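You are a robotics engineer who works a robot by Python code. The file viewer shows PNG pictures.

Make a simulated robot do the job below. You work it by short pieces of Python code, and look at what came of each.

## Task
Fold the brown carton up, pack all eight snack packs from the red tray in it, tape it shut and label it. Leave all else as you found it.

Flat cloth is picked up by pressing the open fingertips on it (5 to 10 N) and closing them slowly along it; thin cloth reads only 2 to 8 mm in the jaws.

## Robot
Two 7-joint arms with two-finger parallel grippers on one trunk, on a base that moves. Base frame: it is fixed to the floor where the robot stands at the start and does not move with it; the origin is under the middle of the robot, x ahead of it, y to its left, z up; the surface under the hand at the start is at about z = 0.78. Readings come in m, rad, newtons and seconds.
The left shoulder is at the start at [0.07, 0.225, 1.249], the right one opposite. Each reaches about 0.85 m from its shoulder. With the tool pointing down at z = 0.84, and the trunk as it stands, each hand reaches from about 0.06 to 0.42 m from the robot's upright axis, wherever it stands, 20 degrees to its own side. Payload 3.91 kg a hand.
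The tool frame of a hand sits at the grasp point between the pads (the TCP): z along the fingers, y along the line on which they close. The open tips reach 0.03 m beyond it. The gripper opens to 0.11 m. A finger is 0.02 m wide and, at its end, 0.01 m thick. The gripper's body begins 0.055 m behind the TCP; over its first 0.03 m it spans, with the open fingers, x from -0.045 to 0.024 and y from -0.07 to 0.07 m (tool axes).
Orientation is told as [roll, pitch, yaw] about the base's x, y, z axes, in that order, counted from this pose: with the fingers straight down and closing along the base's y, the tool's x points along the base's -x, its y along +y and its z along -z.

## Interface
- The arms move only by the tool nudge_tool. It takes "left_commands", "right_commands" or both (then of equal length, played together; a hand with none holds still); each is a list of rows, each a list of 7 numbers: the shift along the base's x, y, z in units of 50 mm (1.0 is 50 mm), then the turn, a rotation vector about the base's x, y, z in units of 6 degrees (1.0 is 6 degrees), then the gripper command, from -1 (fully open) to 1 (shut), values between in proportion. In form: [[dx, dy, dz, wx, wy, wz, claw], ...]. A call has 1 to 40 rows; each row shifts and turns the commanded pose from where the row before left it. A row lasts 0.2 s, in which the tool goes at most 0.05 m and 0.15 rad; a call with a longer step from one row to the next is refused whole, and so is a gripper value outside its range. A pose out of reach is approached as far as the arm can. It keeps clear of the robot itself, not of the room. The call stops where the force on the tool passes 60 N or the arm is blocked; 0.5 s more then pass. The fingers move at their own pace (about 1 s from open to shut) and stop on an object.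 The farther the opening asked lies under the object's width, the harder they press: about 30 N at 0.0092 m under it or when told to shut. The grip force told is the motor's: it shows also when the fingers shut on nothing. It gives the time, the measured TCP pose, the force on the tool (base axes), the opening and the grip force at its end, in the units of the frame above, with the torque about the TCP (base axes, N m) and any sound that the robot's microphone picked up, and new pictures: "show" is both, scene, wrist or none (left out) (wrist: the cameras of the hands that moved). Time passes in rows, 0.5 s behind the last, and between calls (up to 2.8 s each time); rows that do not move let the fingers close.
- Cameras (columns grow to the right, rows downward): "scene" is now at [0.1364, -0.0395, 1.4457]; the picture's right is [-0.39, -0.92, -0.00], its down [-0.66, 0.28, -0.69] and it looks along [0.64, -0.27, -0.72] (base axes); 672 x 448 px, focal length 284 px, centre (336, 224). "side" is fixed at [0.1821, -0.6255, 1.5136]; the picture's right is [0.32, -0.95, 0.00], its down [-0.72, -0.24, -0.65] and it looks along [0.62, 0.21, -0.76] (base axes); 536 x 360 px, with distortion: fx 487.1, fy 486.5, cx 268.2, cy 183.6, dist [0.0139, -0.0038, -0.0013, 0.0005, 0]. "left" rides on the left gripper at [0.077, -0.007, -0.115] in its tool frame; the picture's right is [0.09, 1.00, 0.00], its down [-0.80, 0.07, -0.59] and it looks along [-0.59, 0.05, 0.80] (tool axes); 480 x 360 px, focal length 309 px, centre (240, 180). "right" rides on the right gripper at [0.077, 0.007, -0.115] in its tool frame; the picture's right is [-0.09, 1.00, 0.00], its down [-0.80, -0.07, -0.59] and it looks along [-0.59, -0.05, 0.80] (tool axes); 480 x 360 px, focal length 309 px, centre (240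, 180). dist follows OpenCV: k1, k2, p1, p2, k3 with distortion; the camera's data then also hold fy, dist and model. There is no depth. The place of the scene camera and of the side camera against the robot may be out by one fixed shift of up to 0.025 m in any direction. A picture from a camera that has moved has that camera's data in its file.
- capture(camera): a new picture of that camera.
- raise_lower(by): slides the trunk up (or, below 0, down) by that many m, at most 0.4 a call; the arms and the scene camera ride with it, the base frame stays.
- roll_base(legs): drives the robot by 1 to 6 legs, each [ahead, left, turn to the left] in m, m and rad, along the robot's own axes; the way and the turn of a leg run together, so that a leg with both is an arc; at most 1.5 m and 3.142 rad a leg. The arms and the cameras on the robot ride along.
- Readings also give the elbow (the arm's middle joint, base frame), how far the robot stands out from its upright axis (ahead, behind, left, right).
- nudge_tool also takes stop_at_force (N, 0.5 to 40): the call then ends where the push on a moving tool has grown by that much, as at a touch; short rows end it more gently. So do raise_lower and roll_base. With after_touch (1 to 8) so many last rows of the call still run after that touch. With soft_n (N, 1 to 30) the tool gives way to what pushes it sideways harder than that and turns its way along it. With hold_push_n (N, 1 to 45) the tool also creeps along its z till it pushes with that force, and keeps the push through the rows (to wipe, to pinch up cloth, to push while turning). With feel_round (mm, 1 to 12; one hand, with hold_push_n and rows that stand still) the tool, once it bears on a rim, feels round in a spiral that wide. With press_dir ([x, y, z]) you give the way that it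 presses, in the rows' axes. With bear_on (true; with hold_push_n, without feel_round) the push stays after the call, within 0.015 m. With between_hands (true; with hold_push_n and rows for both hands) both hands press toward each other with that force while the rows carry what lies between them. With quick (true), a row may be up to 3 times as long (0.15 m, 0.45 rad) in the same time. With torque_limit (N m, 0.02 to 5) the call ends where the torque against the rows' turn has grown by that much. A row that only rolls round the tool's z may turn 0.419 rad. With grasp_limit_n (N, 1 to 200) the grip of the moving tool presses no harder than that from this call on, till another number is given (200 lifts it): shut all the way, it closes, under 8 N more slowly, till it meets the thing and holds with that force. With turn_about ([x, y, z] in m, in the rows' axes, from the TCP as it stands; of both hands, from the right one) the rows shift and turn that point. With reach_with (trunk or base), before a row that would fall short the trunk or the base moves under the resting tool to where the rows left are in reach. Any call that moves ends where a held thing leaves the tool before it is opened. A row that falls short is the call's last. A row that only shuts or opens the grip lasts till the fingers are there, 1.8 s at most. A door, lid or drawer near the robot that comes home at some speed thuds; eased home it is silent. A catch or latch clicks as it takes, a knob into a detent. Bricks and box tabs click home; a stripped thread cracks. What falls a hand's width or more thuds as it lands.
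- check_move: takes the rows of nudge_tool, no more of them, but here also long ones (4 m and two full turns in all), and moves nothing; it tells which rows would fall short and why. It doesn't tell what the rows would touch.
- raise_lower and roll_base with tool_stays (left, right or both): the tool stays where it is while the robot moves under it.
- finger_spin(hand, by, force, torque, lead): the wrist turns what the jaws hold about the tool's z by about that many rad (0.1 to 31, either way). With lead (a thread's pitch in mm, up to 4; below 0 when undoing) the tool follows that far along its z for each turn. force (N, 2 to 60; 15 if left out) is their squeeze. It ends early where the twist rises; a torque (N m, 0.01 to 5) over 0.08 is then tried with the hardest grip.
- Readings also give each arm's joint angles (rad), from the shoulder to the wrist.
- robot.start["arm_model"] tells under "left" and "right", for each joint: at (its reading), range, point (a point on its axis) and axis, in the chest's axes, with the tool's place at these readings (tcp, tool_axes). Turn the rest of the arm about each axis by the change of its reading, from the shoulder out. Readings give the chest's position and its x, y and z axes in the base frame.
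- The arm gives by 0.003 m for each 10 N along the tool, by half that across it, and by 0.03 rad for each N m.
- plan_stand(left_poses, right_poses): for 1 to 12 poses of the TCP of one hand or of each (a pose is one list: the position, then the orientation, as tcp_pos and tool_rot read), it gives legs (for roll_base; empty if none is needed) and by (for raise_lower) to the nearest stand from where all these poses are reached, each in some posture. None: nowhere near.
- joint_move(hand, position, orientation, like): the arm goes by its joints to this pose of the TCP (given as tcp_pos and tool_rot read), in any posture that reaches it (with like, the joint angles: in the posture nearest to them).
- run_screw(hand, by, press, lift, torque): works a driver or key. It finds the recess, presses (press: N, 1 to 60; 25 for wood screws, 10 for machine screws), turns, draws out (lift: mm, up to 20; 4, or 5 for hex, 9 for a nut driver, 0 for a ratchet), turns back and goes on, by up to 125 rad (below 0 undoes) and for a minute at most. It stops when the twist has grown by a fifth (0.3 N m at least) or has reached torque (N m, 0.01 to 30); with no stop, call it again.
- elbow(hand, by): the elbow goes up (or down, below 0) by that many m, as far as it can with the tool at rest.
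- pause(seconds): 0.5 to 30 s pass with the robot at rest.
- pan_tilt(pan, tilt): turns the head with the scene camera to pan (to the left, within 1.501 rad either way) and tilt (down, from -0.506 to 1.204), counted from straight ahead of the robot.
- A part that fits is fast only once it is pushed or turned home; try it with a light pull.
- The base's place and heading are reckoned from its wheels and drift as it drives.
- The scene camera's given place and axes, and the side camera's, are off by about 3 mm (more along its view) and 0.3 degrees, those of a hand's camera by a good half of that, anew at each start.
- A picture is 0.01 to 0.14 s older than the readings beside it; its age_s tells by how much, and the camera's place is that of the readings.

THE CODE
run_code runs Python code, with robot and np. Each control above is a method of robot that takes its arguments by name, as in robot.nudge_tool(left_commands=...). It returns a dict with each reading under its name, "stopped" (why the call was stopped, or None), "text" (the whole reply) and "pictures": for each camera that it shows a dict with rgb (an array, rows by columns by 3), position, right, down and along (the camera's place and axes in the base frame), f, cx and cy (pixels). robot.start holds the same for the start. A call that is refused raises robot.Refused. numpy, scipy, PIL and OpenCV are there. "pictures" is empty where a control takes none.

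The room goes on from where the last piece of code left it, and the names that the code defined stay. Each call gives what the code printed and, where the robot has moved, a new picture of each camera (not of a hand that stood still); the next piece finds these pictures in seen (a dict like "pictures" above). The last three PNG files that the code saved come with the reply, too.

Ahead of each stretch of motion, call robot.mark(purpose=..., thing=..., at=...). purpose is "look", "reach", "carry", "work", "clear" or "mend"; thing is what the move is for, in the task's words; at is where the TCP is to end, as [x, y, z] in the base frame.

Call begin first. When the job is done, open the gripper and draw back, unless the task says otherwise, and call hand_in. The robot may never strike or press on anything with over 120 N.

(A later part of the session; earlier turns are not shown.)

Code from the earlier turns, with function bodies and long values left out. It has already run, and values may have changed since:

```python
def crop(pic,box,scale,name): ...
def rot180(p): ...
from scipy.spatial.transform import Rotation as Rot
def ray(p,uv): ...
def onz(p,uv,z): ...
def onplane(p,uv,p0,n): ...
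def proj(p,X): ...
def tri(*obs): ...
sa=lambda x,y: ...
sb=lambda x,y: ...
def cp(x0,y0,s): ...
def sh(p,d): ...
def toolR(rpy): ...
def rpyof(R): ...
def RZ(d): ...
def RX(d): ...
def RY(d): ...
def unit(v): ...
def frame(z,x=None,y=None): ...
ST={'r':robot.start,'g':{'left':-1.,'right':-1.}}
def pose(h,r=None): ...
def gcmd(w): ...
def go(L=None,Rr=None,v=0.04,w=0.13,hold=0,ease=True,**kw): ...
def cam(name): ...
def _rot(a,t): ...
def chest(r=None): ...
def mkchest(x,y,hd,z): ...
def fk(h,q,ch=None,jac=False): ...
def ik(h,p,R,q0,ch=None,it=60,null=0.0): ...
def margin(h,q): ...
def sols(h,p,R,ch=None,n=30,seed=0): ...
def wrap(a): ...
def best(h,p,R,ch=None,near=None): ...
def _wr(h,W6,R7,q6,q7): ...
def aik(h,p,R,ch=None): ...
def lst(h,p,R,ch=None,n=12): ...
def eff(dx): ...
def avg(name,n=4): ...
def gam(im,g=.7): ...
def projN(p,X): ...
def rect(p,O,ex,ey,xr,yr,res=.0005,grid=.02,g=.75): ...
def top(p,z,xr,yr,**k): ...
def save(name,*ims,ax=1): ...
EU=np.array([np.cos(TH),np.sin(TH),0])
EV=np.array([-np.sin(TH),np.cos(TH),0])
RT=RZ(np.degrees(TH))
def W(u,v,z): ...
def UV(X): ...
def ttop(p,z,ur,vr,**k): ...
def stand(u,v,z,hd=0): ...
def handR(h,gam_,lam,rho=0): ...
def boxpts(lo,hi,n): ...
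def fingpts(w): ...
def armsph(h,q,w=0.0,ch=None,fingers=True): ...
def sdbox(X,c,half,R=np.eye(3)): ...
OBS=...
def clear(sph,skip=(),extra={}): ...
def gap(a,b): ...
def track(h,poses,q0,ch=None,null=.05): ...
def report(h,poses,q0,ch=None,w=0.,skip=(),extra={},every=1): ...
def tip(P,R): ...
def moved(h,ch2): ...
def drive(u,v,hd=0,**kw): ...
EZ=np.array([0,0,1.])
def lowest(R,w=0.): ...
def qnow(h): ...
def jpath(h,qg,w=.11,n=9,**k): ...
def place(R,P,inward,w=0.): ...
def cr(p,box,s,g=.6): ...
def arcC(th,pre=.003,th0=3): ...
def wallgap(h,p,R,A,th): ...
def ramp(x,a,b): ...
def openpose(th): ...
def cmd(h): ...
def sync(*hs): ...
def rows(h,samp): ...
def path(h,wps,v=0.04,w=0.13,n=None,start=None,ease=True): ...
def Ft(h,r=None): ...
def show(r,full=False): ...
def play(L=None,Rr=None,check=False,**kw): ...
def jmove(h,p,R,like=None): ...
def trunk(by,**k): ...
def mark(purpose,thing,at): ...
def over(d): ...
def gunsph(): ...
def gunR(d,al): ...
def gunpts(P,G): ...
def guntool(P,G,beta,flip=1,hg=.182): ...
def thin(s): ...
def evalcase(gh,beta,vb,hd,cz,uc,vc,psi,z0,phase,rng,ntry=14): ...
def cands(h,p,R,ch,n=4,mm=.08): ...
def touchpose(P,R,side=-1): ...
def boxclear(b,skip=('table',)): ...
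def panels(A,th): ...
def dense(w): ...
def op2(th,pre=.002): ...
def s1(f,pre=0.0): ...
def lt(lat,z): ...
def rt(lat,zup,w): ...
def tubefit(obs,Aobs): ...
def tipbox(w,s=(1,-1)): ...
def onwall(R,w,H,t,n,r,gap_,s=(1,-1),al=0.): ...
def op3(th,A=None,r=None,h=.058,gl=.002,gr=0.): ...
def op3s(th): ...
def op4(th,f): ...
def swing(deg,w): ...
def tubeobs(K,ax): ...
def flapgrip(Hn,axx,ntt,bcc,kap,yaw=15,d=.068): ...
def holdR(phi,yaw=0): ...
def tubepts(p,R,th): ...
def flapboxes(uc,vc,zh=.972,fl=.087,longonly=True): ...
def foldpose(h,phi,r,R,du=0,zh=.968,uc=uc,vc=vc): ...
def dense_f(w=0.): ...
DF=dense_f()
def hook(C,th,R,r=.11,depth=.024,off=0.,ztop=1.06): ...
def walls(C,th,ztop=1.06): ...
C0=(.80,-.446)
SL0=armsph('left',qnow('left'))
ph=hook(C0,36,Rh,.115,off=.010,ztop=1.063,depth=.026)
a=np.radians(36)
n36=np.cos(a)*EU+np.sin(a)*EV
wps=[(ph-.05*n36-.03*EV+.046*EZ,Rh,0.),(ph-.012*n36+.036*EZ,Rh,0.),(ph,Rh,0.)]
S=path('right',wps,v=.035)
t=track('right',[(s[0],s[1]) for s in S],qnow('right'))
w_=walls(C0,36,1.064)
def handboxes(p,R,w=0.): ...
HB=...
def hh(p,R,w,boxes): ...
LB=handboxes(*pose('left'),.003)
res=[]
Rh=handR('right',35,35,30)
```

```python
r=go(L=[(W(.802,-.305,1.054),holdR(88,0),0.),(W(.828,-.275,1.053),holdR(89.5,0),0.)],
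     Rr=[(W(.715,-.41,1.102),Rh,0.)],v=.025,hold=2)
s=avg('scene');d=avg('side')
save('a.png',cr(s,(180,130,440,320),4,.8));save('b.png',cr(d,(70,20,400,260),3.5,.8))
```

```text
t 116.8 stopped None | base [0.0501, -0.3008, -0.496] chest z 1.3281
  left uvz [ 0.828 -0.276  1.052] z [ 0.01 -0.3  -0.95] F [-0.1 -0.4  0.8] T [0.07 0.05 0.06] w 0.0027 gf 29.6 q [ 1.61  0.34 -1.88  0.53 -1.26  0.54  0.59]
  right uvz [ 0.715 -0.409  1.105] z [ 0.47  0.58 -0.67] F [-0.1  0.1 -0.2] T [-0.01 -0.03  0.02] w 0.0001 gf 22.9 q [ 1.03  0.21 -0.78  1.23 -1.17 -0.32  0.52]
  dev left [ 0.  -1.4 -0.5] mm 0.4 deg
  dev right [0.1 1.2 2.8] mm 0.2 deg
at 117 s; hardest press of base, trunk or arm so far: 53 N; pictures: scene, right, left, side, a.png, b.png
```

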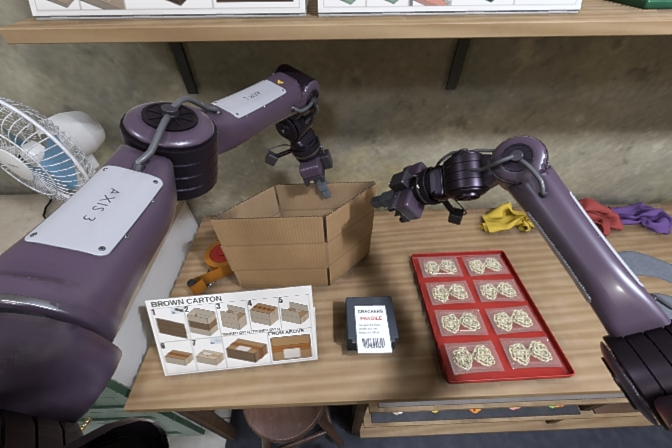

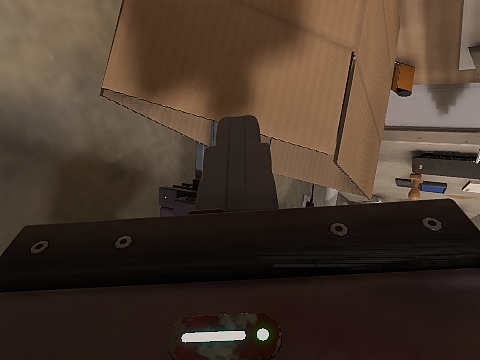

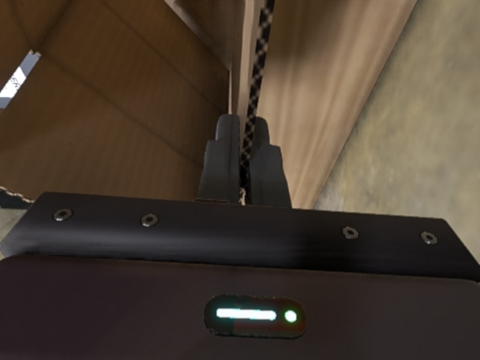

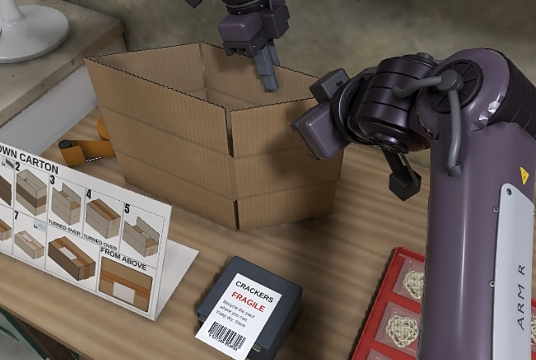

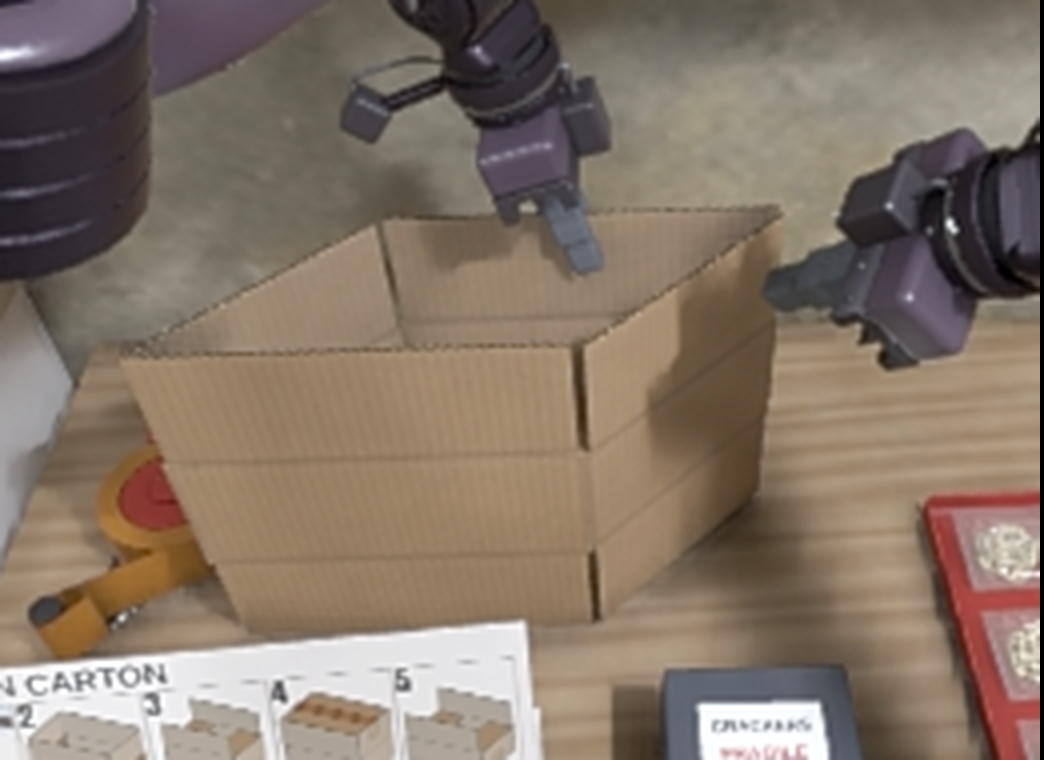

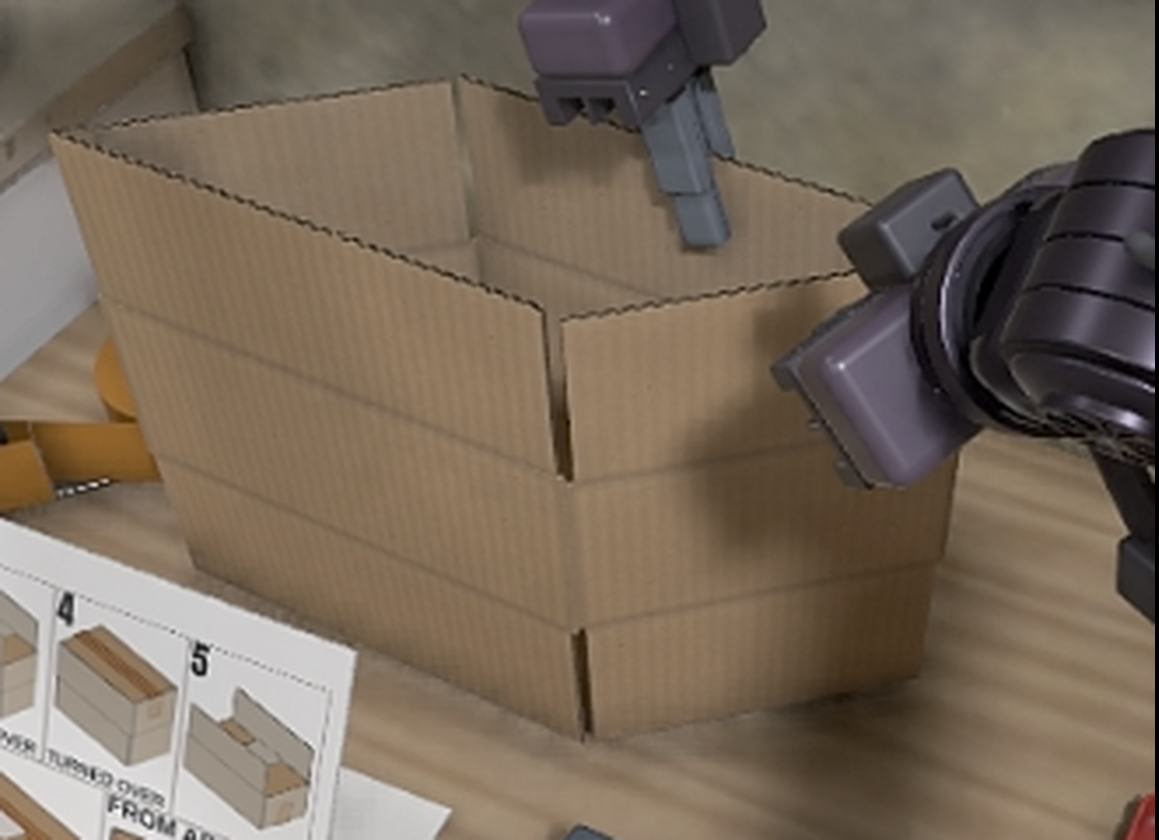

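```python
a_=cp(180,130,4);b_=cp(70,20,3.5)
P={}
for k,x,y in(('A',(122,356),(52,133)),('B',(383,221),(457,78)),('D',(580,345),(553,314)),('Db',(598,620),(585,741)),('Dh',(588,449),(568,481))):
    X,e=tri((s,a_(*x)),(d,b_(*y)));P[k]=UV(X);print(k,P[k],e)
print('C',UV(onz(s,a_(780,209),1.06)), 'Cb',UV(onz(s,a_(757,497),.78)),UV(onz(d,b_(918,677),.78)))
rr=cam('right');print('Cr',UV(tri((s,a_(780,209)),(rr,(102,91)))[0]),'Dr',UV(tri((s,a_(584,345)),(rr,(334,159)))[0]))
```

```text
A [ 0.706 -0.029  1.062] [0.0001, 0.0001]
B [ 0.826 -0.158  1.061] [0.0003, 0.0003]
D [ 0.706 -0.284  1.066] [0.0002, 0.0002]
Db [ 0.697 -0.289  0.798] [0.0007, 0.0007]
Dh [ 0.704 -0.286  0.978] [0.0009, 0.0009]
C [ 0.834 -0.41   1.06 ] Cb [ 0.822 -0.417  0.78 ] [ 0.827 -0.414  0.78 ]
Cr [ 0.826 -0.409  1.067] Dr [ 0.705 -0.286  1.069]
at 117 s; hardest press of base, trunk or arm so far: 53 N; pictures: none, as the robot has not moved
```

```python
C1=(.828,-.413);th0=43.6
LB=handboxes(*pose('left'),.003);w_=walls(C1,th0,1.065)
res=[]
for g in(30,35,40):
  for lam in(25,30,35,40):
    for rho in(0,15,30,45):
      for r in(.09,.10,.11,.12):
        R=handR('right',g,lam,rho);p=hook(C1,th0,R,r,off=.008,ztop=1.063,depth=.024)
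        a1=hh(p,R,0,LB);a2=hh(p+.033*EZ,R,0,LB);w2=dict(w_);w2.pop('rightw');a3=hh(p,R,0,w2)
        a4=min(sdbox((HB@R.T+p)@RT,*w_['rightw']))
        res.append((round(min(a1[0],a2[0],a3[0]+.003,a4+.005),3),g,lam,rho,r,a1,a2,a3,round(a4,3)))
res.sort(key=lambda x:-x[0])
for x in res[:6]:print(x)
a=np.radians(th0);n0=np.cos(a)*EU+np.sin(a)*EV
ph=hook(C1,th0,Rh,.108,off=.008,ztop=1.063,depth=.024)
wps=[(ph-.012*n0+.035*EZ,Rh,0.),(ph,Rh,0.)]
S1=path('right',wps,v=.025)
S2=[(hook(C1,th,Rh,.108,ztop=1.063,depth=.024),Rh,1.) for th in (48,55,63,72,81,90,98,105,110,113)]
t=track('right',[(x[0],x[1]) for x in S1+S2],qnow('right'))
for x,(q,e) in zip(S1+S2,t): print(UV(x[0]),q.round(2),round(e,3),hh(x[0],x[1],0,LB),hh(x[0],x[1],0,w_))
```

```text
(0.023, 30, 30, 15, 0.09, (0.025, 'b-body'), (0.023, 'f-body'), (0.023, 'f-far'), np.float64(0.044))
(0.023, 30, 35, 15, 0.09, (0.027, 'f-f-1'), (0.023, 'f-body'), (0.021, 'f-far'), np.float64(0.04))
(0.023, 30, 40, 45, 0.09, (0.029, 'f-f-1'), (0.023, 'f-body'), (0.02, 'f-far'), np.float64(0.024))
(0.022, 30, 30, 30, 0.09, (0.023, 'b-body'), (0.022, 'f-body'), (0.021, 'f-far'), np.float64(0.043))
(0.022, 30, 35, 30, 0.09, (0.027, 'b-body'), (0.022, 'f-body'), (0.02, 'f-far'), np.float64(0.038))
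(0.022, 30, 35, 45, 0.09, (0.023, 'b-body'), (0.022, 'f-body'), (0.019, 'f-far'), np.float64(0.031))
[ 0.72  -0.4    1.102] [ 1.04  0.19 -0.78  1.21 -1.16 -0.33  0.52] 0.0 (0.082, 'f-body') (0.045, 'f-rightw')
[ 0.731 -0.381  1.103] [ 1.06  0.13 -0.8   1.14 -1.13 -0.33  0.51] 0.0 (0.062, 'f-body') (0.03, 'f-rightw')
[ 0.742 -0.362  1.103] [ 1.09  0.07 -0.83  1.07 -1.1  -0.34  0.49] 0.0 (0.045, 'f-body') (0.015, 'f-rightw')
[ 0.753 -0.343  1.104] [ 1.13  0.01 -0.84  0.98 -1.07 -0.34  0.47] 0.0 (0.029, 'f-body') (0.01, 'f-rightw')
[ 0.763 -0.327  1.1  ] [ 1.15 -0.05 -0.86  0.9  -1.03 -0.33  0.45] 0.0 (0.019, 'f-body') (0.019, 'f-rightw')
[ 0.768 -0.322  1.079] [ 1.14 -0.07 -0.89  0.83 -0.99 -0.3   0.4 ] 0.0 (0.029, 'b-body') (0.009, 'f-rightw')
[ 0.771 -0.32   1.069] [ 1.13 -0.09 -0.9   0.8  -0.96 -0.29  0.37] 0.0 (0.023, 'b-body') (0.004, 'f-rightw')
[ 0.757 -0.33   1.069] [ 1.09 -0.02 -0.89  0.92 -0.99 -0.32  0.41] 0.0 (0.037, 'b-body') (-0.001, 'f-rightw')
[ 0.746 -0.339  1.069] [ 1.06  0.02 -0.88  1.   -1.01 -0.33  0.43] 0.0 (0.05, 'b-body') (-0.001, 'f-rightw')
[ 0.735 -0.352  1.069] [ 1.03  0.08 -0.86  1.09 -1.03 -0.34  0.46] 0.0 (0.061, 'f-body') (-0.001, 'f-rightw')
[ 0.725 -0.368  1.069] [ 1.    0.13 -0.84  1.16 -1.05 -0.34  0.47] 0.0 (0.074, 'f-body') (0.011, 'f-rightw')
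[ 0.717 -0.386  1.069] [ 0.98  0.18 -0.83  1.2  -1.08 -0.33  0.48] 0.0 (0.088, 'f-body') (0.029, 'f-rightw')
[ 0.713 -0.403  1.069] [ 0.97  0.22 -0.81  1.23 -1.1  -0.32  0.48] 0.0 (0.101, 'f-body') (0.043, 'f-rightw')
[ 0.712 -0.418  1.069] [ 0.97  0.24 -0.8   1.23 -1.11 -0.3   0.47] 0.0 (0.114, 'f-body') (0.054, 'f-rightw')
[ 0.712 -0.431  1.069] [ 0.98  0.26 -0.79  1.23 -1.12 -0.28  0.45] 0.0 (0.124, 'f-body') (0.063, 'f-rightw')
[ 0.714 -0.44   1.069] [ 0.98  0.28 -0.78  1.21 -1.13 -0.26  0.44] 0.0 (0.132, 'f-body') (0.068, 'f-rightw')
[ 0.715 -0.446  1.069] [ 0.99  0.28 -0.78  1.2  -1.13 -0.25  0.43] 0.0 (0.137, 'f-body') (0.071, 'f-rightw')
at 117 s; hardest press of base, trunk or arm so far: 53 N; pictures: none, as the robot has not moved
```

```python
Rh=handR('right',32,35,22);rh=.098
ph=hook(C1,th0,Rh,rh,off=.008,ztop=1.063,depth=.025)
S1=path('right',[(ph-.012*n0+.036*EZ,Rh,0.),(ph,Rh,0.)],v=.028)
S2=[(hook(C1,th,Rh,rh,ztop=1.063,depth=.025),Rh,1.) for th in (46,53,62,72,82,92,101,109,115,118)]
mark('work','brown carton: square the tube',S2[-1][0])
r=play(None,S1+S2+[S2[-1]]*2)
s=avg('scene');d=avg('side')
save('a.png',cr(s,(200,130,460,320),4,.8));save('b.png',cr(d,(70,20,400,280),3.5,.8))
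```

```text
t 120.8 stopped None | base [0.0501, -0.3008, -0.496] chest z 1.3281
  left uvz [ 0.828 -0.276  1.054] z [ 0.01 -0.3  -0.96] F [-0.6 -2.7 -0.2] T [0.51 0.1  0.08] w 0.0027 gf 30.2 q [ 1.61  0.33 -1.89  0.52 -1.26  0.54  0.6 ]
  right uvz [ 0.728 -0.448  1.072] z [ 0.43  0.58 -0.69] F [1.  3.4 0.6] T [ 0.05 -0.02  0.03] w 0.0001 gf 23.1 q [ 1.07  0.23 -0.82  1.06 -1.16 -0.2   0.3 ]
  dev right [1.  2.7 3.1] mm 0.4 deg
at 121 s; hardest press of base, trunk or arm so far: 53 N; pictures: scene, right, side, a.png, b.png
```

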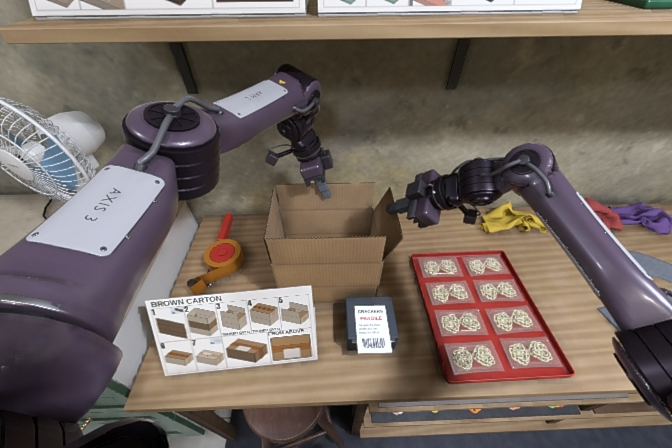

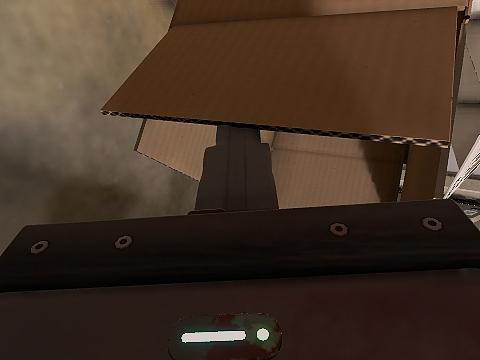

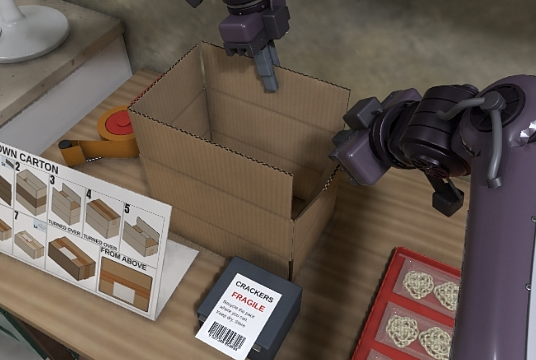

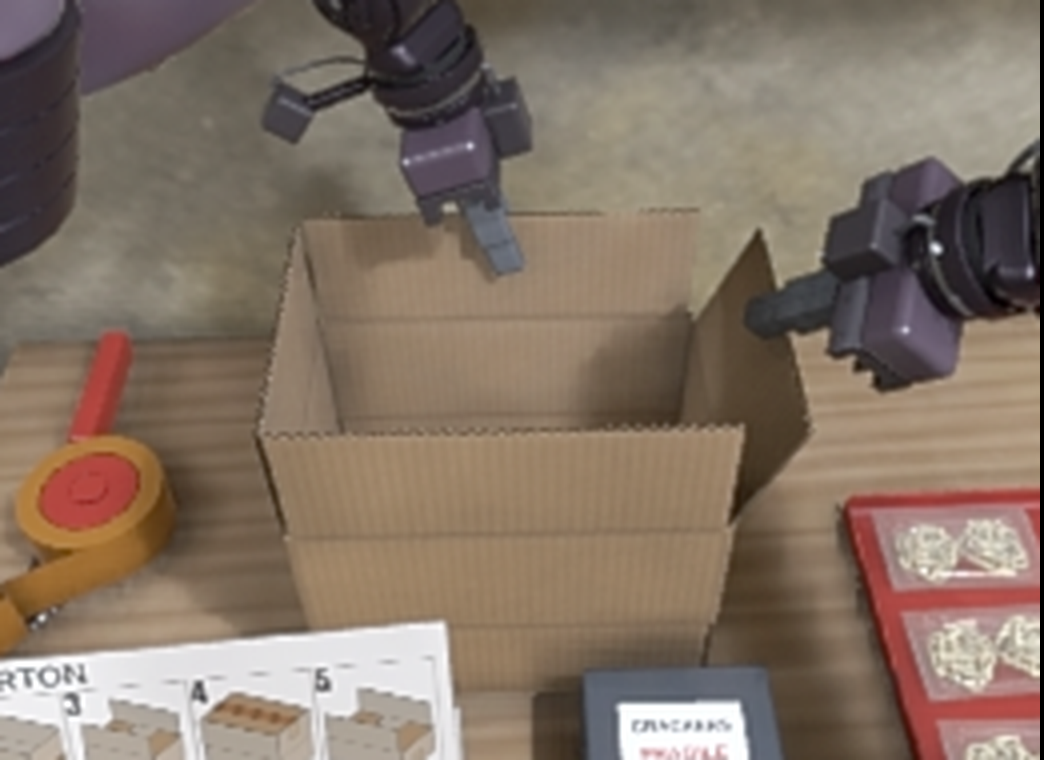

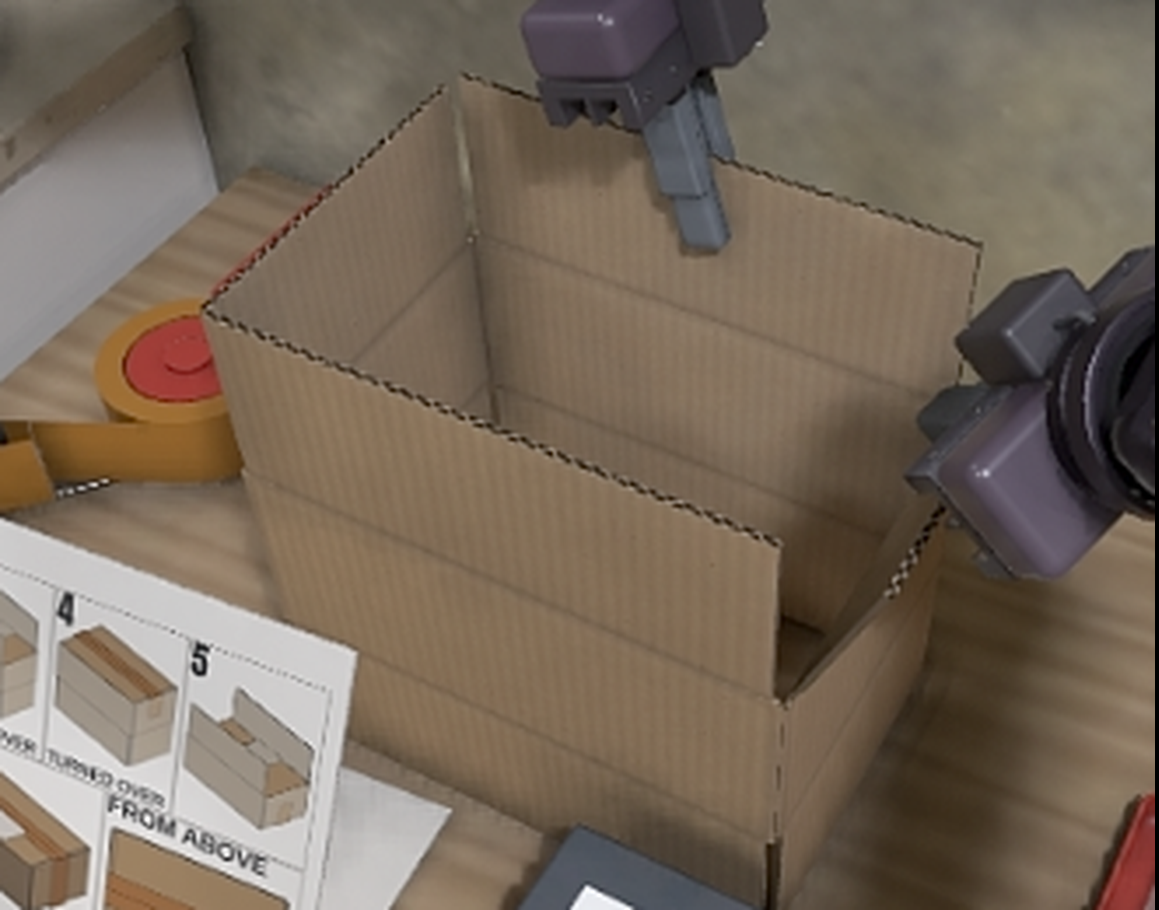

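```python
a_=cp(200,130,4);b_=cp(70,20,3.5)
for k,x,y in(('A',(259,432),(204,312)),('B',(302,221),(461,76)),('C',(699,209),(981,244)),('D',(743,426),(780,543)),('Dh',(729,527),(780,702)),('Ah',(285,539),(243,472)),('Df',(811,428),(887,598))):
    X,e=tri((s,a_(*x)),(d,b_(*y)));P[k]=UV(X);print(k,P[k],e)
p1=hook(C1,92,Rh,rh,ztop=1.063,depth=.025);p2=hook(C1,84,Rh,rh,ztop=1.063,depth=.025)
mark('clear','brown carton: let the short flap go',p2+.04*EZ)
r=go(Rr=[(p1,Rh,0.),(p2+.012*EZ,Rh,0.),(p2+.04*EZ,Rh,0.)],v=.016)
s=avg('scene');d=avg('side')
save('a.png',cr(s,(200,130,460,320),4,.8));save('b.png',cr(d,(70,20,400,280),3.5,.8))
```

```text
A [ 0.65  -0.158  1.058] [0.0007, 0.0007]
B [ 0.831 -0.156  1.058] [0.0009, 0.0009]
C [ 0.832 -0.409  1.061] [0.0006, 0.0006]
D [ 0.647 -0.412  1.061] [0.0, 0.0]
Dh [ 0.649 -0.415  0.97 ] [0.0005, 0.0005]
Ah [ 0.646 -0.157  0.97 ] [0.0001, 0.0001]
Df [ 0.654 -0.451  1.05 ] [0.0013, 0.0013]
t 122.5 stopped None | base [0.0501, -0.3008, -0.496] chest z 1.3281
  left uvz [ 0.827 -0.275  1.052] z [ 0.01 -0.31 -0.95] F [ 0.1 -0.8  0.3] T [0.04 0.04 0.05] w 0.0027 gf 29.9 q [ 1.61  0.34 -1.88  0.53 -1.26  0.54  0.6 ]
  right uvz [ 0.725 -0.391  1.111] z [ 0.43  0.57 -0.69] F [ 0.1 -0.4  0.1] T [-0.    0.01 -0.03] w 0.0001 gf 23.0 q [ 1.12  0.14 -0.83  1.12 -1.18 -0.29  0.43]
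  dev right [-0.9  1.8  2.8] mm 0.1 deg
at 123 s; hardest press of base, trunk or arm so far: 53 N; pictures: scene, right, side, a.png, b.png
```

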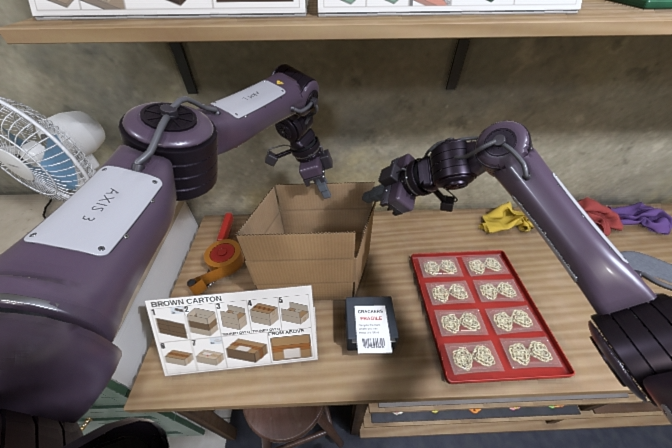

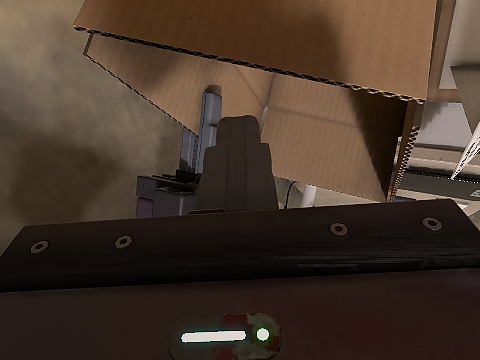

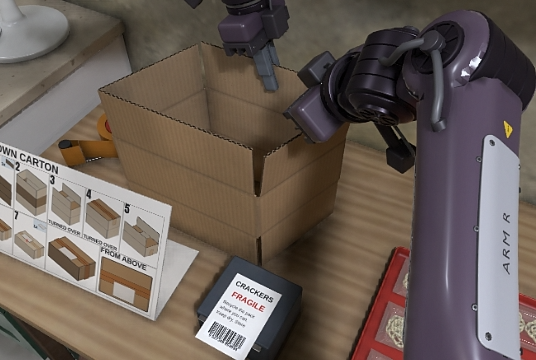

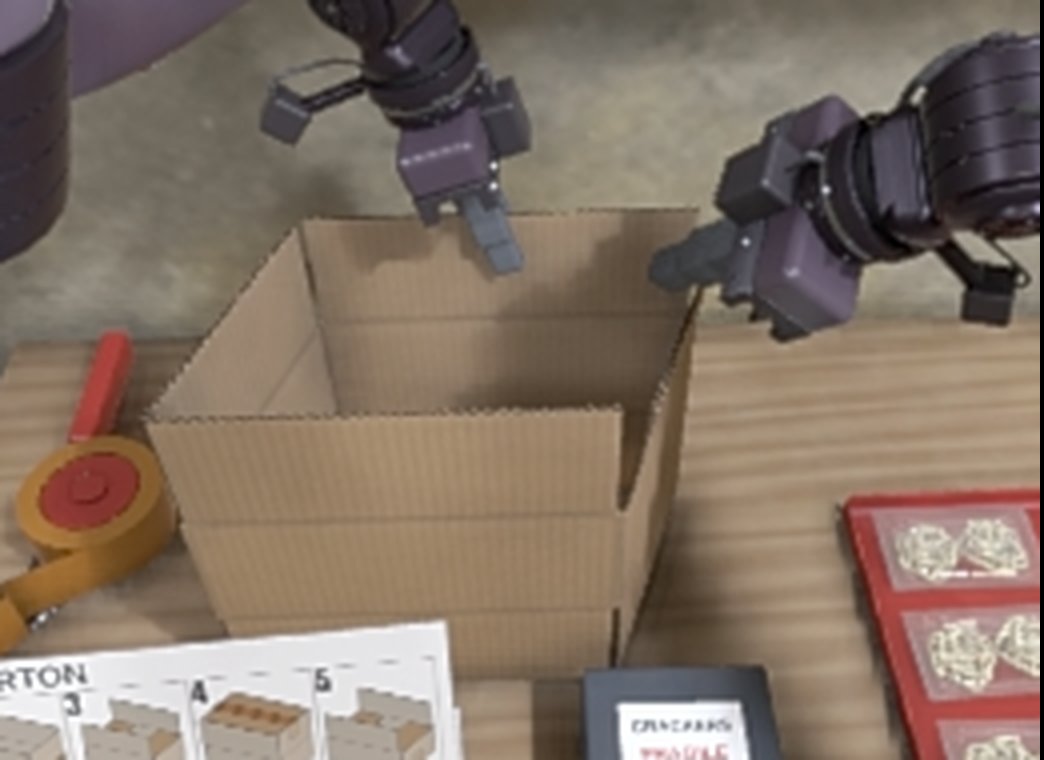

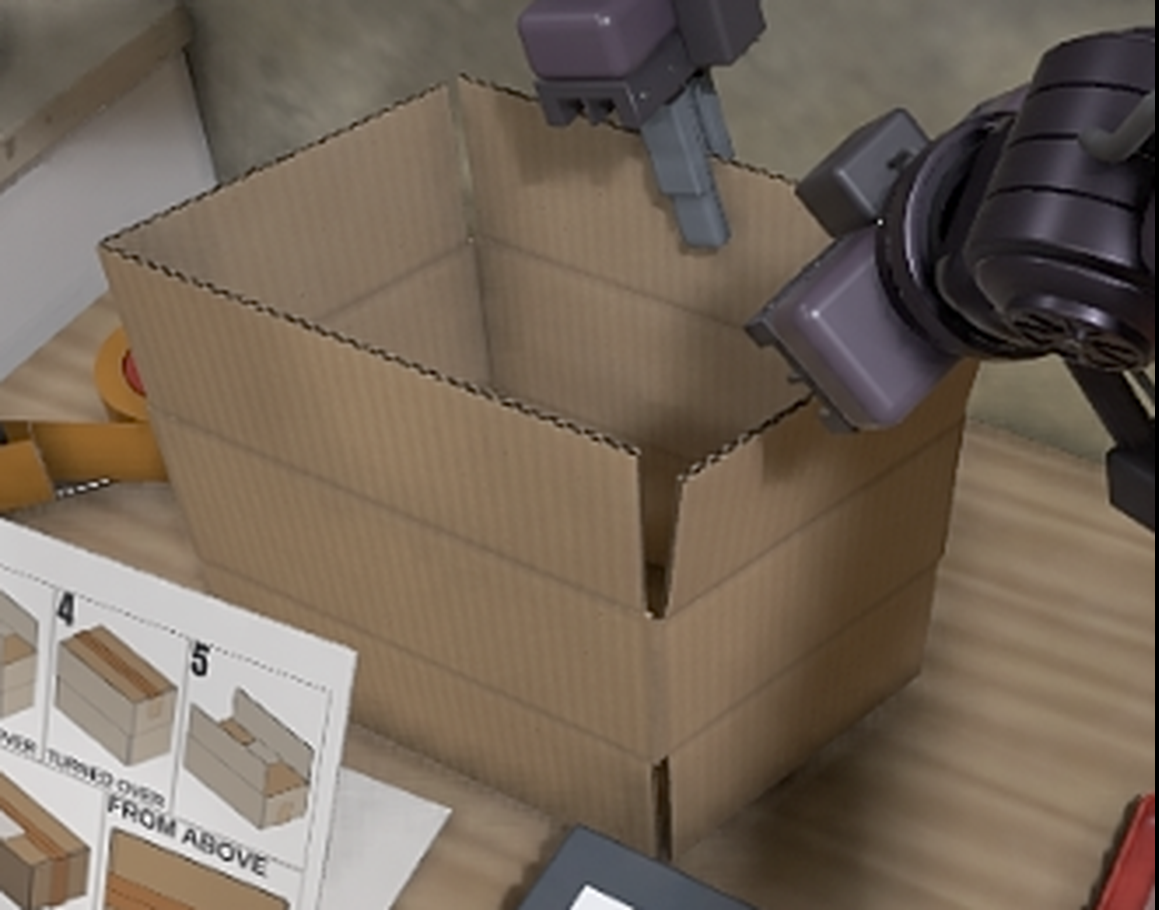

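```python
for k,x,y in(('A',(146,417),(102,246)),('B',(302,221),(461,76)),('D',(620,406),(639,453)),('Dh',(621,511),(655,617)),('Ah',(181,523),(147,405)),('Df',(648,410),(681,478))):
    X,e=tri((s,a_(*x)),(d,b_(*y)));P[k]=UV(X);print(k,P[k],e)
print('fan base',UV(onz(d,(12,27),.935)),UV(onz(d,(69,25),.925)))
fb=UV(onz(d,(12,27),.935))
for px in((110,150),(60,110),(95,185),(0,97),(70,130)):
    print(px,UV(onplane(s,px,W(0,fb[1]-.1,0),EV)),UV(onplane(s,px,W(fb[0]-.08,0,0),EU)))
save('a.png',cr(s,(0,60,240,260),4,.8))
```

```text
A [ 0.661 -0.096  1.059] [0.0007, 0.0007]
B [ 0.831 -0.156  1.058] [0.0009, 0.0009]
D [ 0.661 -0.348  1.062] [0.0005, 0.0005]
Dh [ 0.662 -0.353  0.971] [0.0002, 0.0002]
Ah [ 0.657 -0.095  0.972] [0.0, 0.0]
Df [ 0.664 -0.364  1.055] [0.0008, 0.0008]
fan base [0.834 0.336 0.935] [0.909 0.253 0.925]
(110, 150) [0.87  0.236 1.139] [0.754 0.135 1.207]
(60, 110) [0.816 0.236 1.261] [0.754 0.177 1.288]
(95, 185) [0.773 0.236 1.107] [0.754 0.216 1.122]
(0, 97) [0.731 0.236 1.32 ] [0.754 0.262 1.311]
(70, 130) [0.807 0.236 1.223] [0.754 0.185 1.25 ]
at 123 s; hardest press of base, trunk or arm so far: 53 N; pictures: a.png
```

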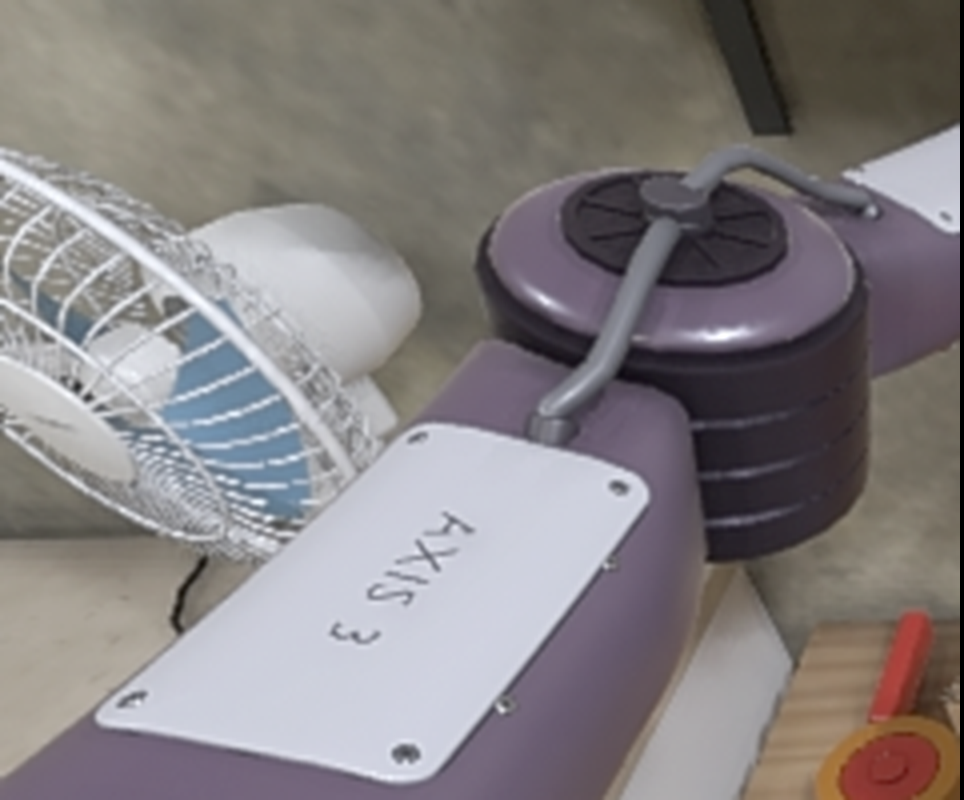

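```python
OBS['fan']=([.82,.35,1.16],[.14,.175,.24],np.eye(3))
WW=.181;LL=.257;ZH=.968
def sfold(h,phi,R,u,vw,r=.055,zh=ZH,off=0.):
    """closed fingertip on the outer face of a short flap folded in by phi; vw = v of that end wall"""
    s=1 if h=='left' else -1;a=np.radians(phi)
    t=-s*np.sin(a)*EV+np.cos(a)*EZ;n=s*np.cos(a)*EV+np.sin(a)*EZ
    F=DF@R.T;c=.026*R[:,2]
    return W(u,vw,zh)+t*(r-c@t)+n*(.0015+off-(F@n).min())-EU*(c@EU)
uc,vc=.7405,-.277
ex={'nearflap':([uc-WW/2,vc,.92],[.002,LL/2,.14],np.eye(3)),'farflap':([uc+WW/2,vc,.92],[.002,LL/2,.14],np.eye(3))}
for hd in(-18,-12):
  ch=stand(.105,-.287,1.325,hd)
  for h,u,vw in(('left',.722,vc+LL/2),('right',.768,vc-LL/2)):
    res=[]
    for g in(10,20,30,40):
      for lam in(30,38,45):
        for rho in(0,30,60,90):
            R=handR(h,g,lam,rho);q=qnow(h);sc=[]
            for phi in(0,60,115):
                p=sfold(h,phi,R,u,vw);q,e,_=ik(h,p,R,q,ch)
                sc.append((e,margin(h,q),min(clear(armsph(h,q,0,ch),(),ex)[0],hh(p,R,0,ex)[0]),q[3],q[1]))
            sc=np.array(sc);el=np.degrees(np.arctan2(-R[2,2],abs(R[:,2]@EV)))
            res.append((round(min(sc[:,2].min(),.025)+.04*min(sc[:,1].min(),.4)-5*sc[:,0].max(),4),g,lam,rho,round(el),sc[:,1:].min(0)))
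    res.sort(key=lambda x:-x[0]);print(hd,h)
    for x in res[:4]:print('   ',x)
```

```text
-18 left
    (np.float64(0.0346), 10, 45, 90, 45, array([0.569, 0.019, 1.472, 1.163]))
    (np.float64(0.0276), 10, 38, 90, 52, array([0.488, 0.012, 1.515, 1.15 ]))
    (np.float64(0.0271), 10, 30, 90, 60, array([0.387, 0.012, 1.543, 1.113]))
    (np.float64(0.0197), 20, 45, 90, 43, array([0.769, 0.004, 1.593, 1.227]))
-18 right
    (np.float64(0.0217), 20, 45, 60, 43, array([ 0.126,  0.018,  0.164, -0.276]))
    (np.float64(0.0193), 30, 45, 90, 41, array([ 0.141,  0.015,  0.176, -0.211]))
    (np.float64(0.0191), 20, 38, 60, 50, array([ 0.11 ,  0.016,  0.188, -0.291]))
    (np.float64(0.0186), 20, 45, 90, 43, array([ 0.126,  0.015,  0.162, -0.275]))
-12 left
    (np.float64(0.0339), 10, 45, 90, 45, array([0.456, 0.019, 1.356, 0.972]))
    (np.float64(0.0276), 10, 38, 90, 52, array([0.407, 0.012, 1.402, 0.962]))
    (np.float64(0.0249), 10, 30, 90, 60, array([0.332, 0.012, 1.431, 0.928]))
    (np.float64(0.0188), 20, 45, 90, 43, array([0.65 , 0.004, 1.496, 1.05 ]))
-12 right
    (np.float64(0.0223), 20, 45, 60, 43, array([ 0.14 ,  0.018,  0.175, -0.111]))
    (np.float64(0.0217), 30, 45, 90, 41, array([0.204, 0.015, 0.56 , 0.02 ]))
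    (np.float64(0.0215), 20, 30, 60, 58, array([ 0.167,  0.016,  0.537, -0.035]))
    (np.float64(0.0213), 20, 38, 60, 50, array([ 0.155,  0.016,  0.331, -0.069]))
at 123 s; hardest press of base, trunk or arm so far: 53 N; pictures: none, as the robot has not moved
```

```python
for hd,cz in((-6,1.325),(-6,1.24),(0,1.325),(0,1.24)):
  ch=stand(.108,-.287,cz,hd)
  for h,u,vw in(('left',.722,vc+LL/2),('right',.768,vc-LL/2)):
    res=[]
    for g in(0,10,20,30):
      for lam in(38,45):
        for rho in(0,30,60,90):
            R=handR(h,g,lam,rho);q=qnow(h);sc=[]
            for phi in(0,60,115):
                p=sfold(h,phi,R,u,vw);q,e,_=ik(h,p,R,q,ch)
                sc.append((e,margin(h,q),min(clear(armsph(h,q,0,ch),(),ex)[0],hh(p,R,0,ex)[0]),q[3],q[1]))
            sc=np.array(sc);el=np.degrees(np.arctan2(-R[2,2],abs(R[:,2]@EV)))
            res.append((round(min(sc[:,2].min(),.025)+.04*min(sc[:,1].min(),.4)-5*sc[:,0].max(),4),g,lam,rho,round(el),sc[:,1:].min(0)))
    res.sort(key=lambda x:-x[0]);print(hd,cz,h)
    for x in res[:3]:print('   ',x)
```

```text
-6 1.325 left
    (np.float64(0.0333), 10, 45, 90, 45, array([0.373, 0.019, 1.239, 0.788]))
    (np.float64(0.0272), 0, 45, 90, 45, array([0.248, 0.018, 1.042, 0.686]))
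    (np.float64(0.025), 10, 38, 90, 52, array([0.347, 0.012, 1.29 , 0.782]))
-6 1.325 right
    (np.float64(0.0216), 30, 45, 90, 41, array([0.179, 0.015, 0.839, 0.191]))
    (np.float64(0.0211), 0, 38, 90, 52, array([ 0.155,  0.016,  0.19 , -0.12 ]))
    (np.float64(0.0208), 20, 45, 60, 43, array([0.1  , 0.018, 0.573, 0.144]))
-6 1.24 left
    (np.float64(0.0321), 10, 45, 90, 45, array([0.338, 0.019, 1.379, 0.882]))
    (np.float64(0.0275), 0, 45, 90, 45, array([0.255, 0.018, 1.199, 0.785]))
    (np.float64(0.023), 0, 38, 90, 52, array([0.216, 0.015, 1.215, 0.746]))
-6 1.24 right
    (np.float64(0.0243), 0, 45, 90, 45, array([ 0.235,  0.016,  0.27 , -0.039]))
    (np.float64(0.0239), 0, 38, 90, 52, array([ 0.212,  0.016,  0.247, -0.096]))
    (np.float64(0.0205), 20, 45, 60, 43, array([0.084, 0.018, 0.834, 0.276]))
0 1.325 left
    (np.float64(0.0302), 10, 45, 90, 45, array([0.292, 0.019, 1.077, 0.589]))
    (np.float64(0.0234), 10, 38, 90, 52, array([0.297, 0.012, 1.141, 0.59 ]))
    (np.float64(0.0222), 0, 45, 90, 45, array([0.131, 0.018, 0.809, 0.451]))
0 1.325 right
    (np.float64(0.0229), 0, 45, 90, 45, array([0.203, 0.016, 0.254, 0.087]))
    (np.float64(0.0213), 30, 45, 90, 41, array([0.17 , 0.015, 1.02 , 0.334]))
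    (np.float64(0.0207), 20, 45, 60, 43, array([0.086, 0.018, 0.825, 0.322]))
0 1.24 left
    (np.float64(0.0302), 10, 45, 90, 45, array([0.294, 0.019, 1.241, 0.686]))
    (np.float64(0.0247), 0, 45, 90, 45, array([0.192, 0.018, 1.025, 0.572]))
    (np.float64(0.0219), 0, 38, 60, 52, array([0.222, 0.014, 1.067, 0.542]))
0 1.24 right
    (np.float64(0.0202), 0, 45, 90, 45, array([0.13 , 0.016, 0.534, 0.255]))
    (np.float64(0.0202), 20, 45, 60, 43, array([0.076, 0.018, 1.03 , 0.455]))
    (np.float64(0.0195), 30, 45, 90, 41, array([0.121, 0.015, 1.199, 0.449]))
at 123 s; hardest press of base, trunk or arm so far: 53 N; pictures: none, as the robot has not moved
```

```python
RLs=handR('left',10,45,90);RRs=handR('right',28,45,90)
uL,uR=.722,.770
pL=sfold('left',0,RLs,uL,-.100);pR=sfold('right',0,RRs,uR,-.418)
p0,R0_=pose('left')
def slerp(A,B,f): return Rot.from_rotvec(f*Rot.from_matrix(B@A.T).as_rotvec()).as_matrix()@A
SLp=[(cmd('left')[0],cmd('left')[1],gcmd(.02))]*2
SLp+=path('left',[(p0-.03*R0_[:,2],R0_,.02),(p0+W(-.015,.04,.055),slerp(R0_,RLs,.15),.02),(pL+W(.01,-.01,.06),slerp(R0_,RLs,.8),0.),(pL+W(0,.006,.012),RLs,0.),(pL,RLs,0.)],v=.04,w=.14,start=(*cmd('left'),gcmd(.02)))
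SRp=path('right',[(pR+W(-.015,-.002,.062),slerp(Rh,RRs,.6),0.),(pR+W(0,-.006,.012),RRs,0.),(pR,RRs,0.)],n=len(SLp))
w_=walls((.831,-.413),70.9,1.061);a=np.radians(70.9);w_['rightw']=(w_['rightw'][0]-.005*np.array([np.cos(a),np.sin(a),0]),[WW/2,.007,.14],w_['rightw'][2])
for h,S in(('left',SLp),('right',SRp)):
    t=track(h,[(x[0],x[1]) for x in S],qnow(h))
    for x,(q,e) in zip(S,t): wd=(1-x[2])*.055;print(h,UV(x[0]),q.round(2),round(e,3),hh(x[0],x[1],wd,w_),clear(armsph(h,q,wd)))
r=play(SLp,SRp,check=True)
```

```text
left [ 0.828 -0.275  1.053] [ 1.62  0.36 -1.86  0.57 -1.26  0.52  0.6 ] 0.0 (0.005, 'f-far') (0.042, 'shelf')
left [ 0.828 -0.275  1.053] [ 1.62  0.36 -1.86  0.57 -1.26  0.52  0.6 ] 0.0 (0.005, 'f-far') (0.042, 'shelf')
left [ 0.827 -0.269  1.071] [ 1.65  0.39 -1.85  0.61 -1.29  0.5   0.61] 0.0 (0.005, 'f-far') (0.024, 'shelf')
left [ 0.821 -0.254  1.092] [ 1.68  0.47 -1.79  0.69 -1.34  0.48  0.67] 0.0 (-0.001, 'f-far') (0.004, 'shelf')
left [ 0.813 -0.237  1.106] [ 1.68  0.56 -1.72  0.76 -1.39  0.47  0.77] 0.0 (0.012, 'f-far') (-0.009, 'shelf')
left [ 0.802 -0.216  1.107] [ 1.66  0.67 -1.65  0.87 -1.39  0.45  0.89] 0.0 (0.017, 'f-far') (-0.006, 'shelf')
left [ 0.791 -0.196  1.106] [ 1.62  0.78 -1.58  0.96 -1.4   0.45  1.  ] 0.0 (0.025, 'f-far') (-0.001, 'shelf')
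left [ 0.781 -0.176  1.105] [ 1.59  0.88 -1.53  1.05 -1.39  0.45  1.11] 0.0 (0.031, 'f-leftw') (0.004, 'shelf')
left [ 0.77  -0.156  1.104] [ 1.54  0.97 -1.48  1.12 -1.38  0.47  1.22] 0.0 (0.019, 'f-leftw') (0.01, 'shelf')
left [ 0.759 -0.136  1.103] [ 1.5   1.06 -1.43  1.2  -1.36  0.49  1.33] 0.0 (0.009, 'f-leftw') (0.015, 'shelf')
left [ 0.748 -0.115  1.103] [ 1.45  1.15 -1.39  1.26 -1.33  0.52  1.44] 0.0 (0.009, 'f-leftw') (0.015, 'br3')
left [ 0.737 -0.095  1.102] [ 1.4   1.24 -1.35  1.32 -1.29  0.55  1.55] 0.0 (0.016, 'f-leftw') (0.023, 'br3')
left [ 0.728 -0.078  1.096] [ 1.34  1.32 -1.33  1.38 -1.22  0.59  1.67] 0.0 (0.02, 'f-leftw') (0.043, 'br3')
left [ 0.724 -0.071  1.076] [ 1.25  1.37 -1.32  1.42 -1.1   0.62  1.81] 0.0 (0.015, 'f-leftw') (0.056, 'fan')
left [ 0.719 -0.064  1.056] [ 1.16  1.41 -1.32  1.45 -0.96  0.64  1.96] 0.0 (0.019, 'f-leftw') (0.046, 'fan')
left [ 0.719 -0.07   1.041] [ 1.12  1.41 -1.33  1.46 -0.9   0.63  1.99] 0.0 (0.014, 'f-leftw') (0.05, 'fan')
right [ 0.727 -0.396  1.108] [ 1.11  0.15 -0.81  1.11 -1.2  -0.29  0.46] 0.0 (0.017, 'f-rightw') (0.115, 'shelf')
right [ 0.73  -0.402  1.107] [ 1.12  0.14 -0.79  1.07 -1.22 -0.28  0.51] 0.0 (0.017, 'f-rightw') (0.112, 'shelf')
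right [ 0.732 -0.409  1.107] [ 1.12  0.14 -0.77  1.03 -1.24 -0.27  0.57] 0.0 (0.017, 'f-rightw') (0.11, 'shelf')
right [ 0.734 -0.416  1.106] [ 1.13  0.13 -0.75  0.99 -1.26 -0.26  0.62] 0.0 (0.018, 'f-rightw') (0.108, 'shelf')
right [ 0.737 -0.422  1.105] [ 1.14  0.12 -0.73  0.94 -1.27 -0.25  0.67] 0.0 (0.02, 'f-rightw') (0.106, 'shelf')
right [ 0.739 -0.429  1.104] [ 1.15  0.12 -0.71  0.9  -1.29 -0.24  0.72] 0.0 (0.023, 'f-rightw') (0.104, 'br4')
right [ 0.741 -0.436  1.103] [ 1.16  0.11 -0.69  0.85 -1.3  -0.23  0.76] 0.0 (0.026, 'f-rightw') (0.102, 'br4')
right [ 0.744 -0.443  1.102] [ 1.17  0.1  -0.67  0.79 -1.31 -0.21  0.81] 0.0 (0.03, 'f-rightw') (0.101, 'br4')
right [ 0.746 -0.449  1.101] [ 1.19  0.09 -0.66  0.74 -1.33 -0.2   0.85] 0.0 (0.034, 'f-rightw') (0.1, 'br4')
right [ 0.748 -0.451  1.094] [ 1.19  0.08 -0.65  0.68 -1.32 -0.19  0.89] 0.0 (0.031, 'f-rightw') (0.104, 'br4')
right [ 0.751 -0.452  1.086] [ 1.2   0.06 -0.64  0.61 -1.32 -0.18  0.92] 0.0 (0.025, 'f-rightw') (0.109, 'br4')
right [ 0.754 -0.452  1.077] [ 1.21  0.04 -0.63  0.54 -1.31 -0.17  0.95] 0.0 (0.02, 'f-rightw') (0.116, 'br4')
right [ 0.756 -0.453  1.068] [ 1.23  0.01 -0.62  0.45 -1.3  -0.15  0.97] 0.0 (0.018, 'f-rightw') (0.123, 'br4')
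right [ 0.759 -0.454  1.06 ] [ 1.26 -0.02 -0.62  0.32 -1.28 -0.12  0.98] 0.0 (0.018, 'f-rightw') (0.129, 'br4')
right [ 0.761 -0.454  1.051] [ 1.35 -0.07 -0.89  0.16 -1.24  0.17  1.09] 0.0 (0.018, 'f-rightw') (0.122, 'br4')
right [ 0.761 -0.448  1.039] [ 1.34 -0.08 -0.98  0.17 -1.21  0.25  1.13] 0.0 (0.012, 'f-rightw') (0.129, 'br4')
every row is in reach
at 123 s; hardest press of base, trunk or arm so far: 53 N; pictures: scene, side
```

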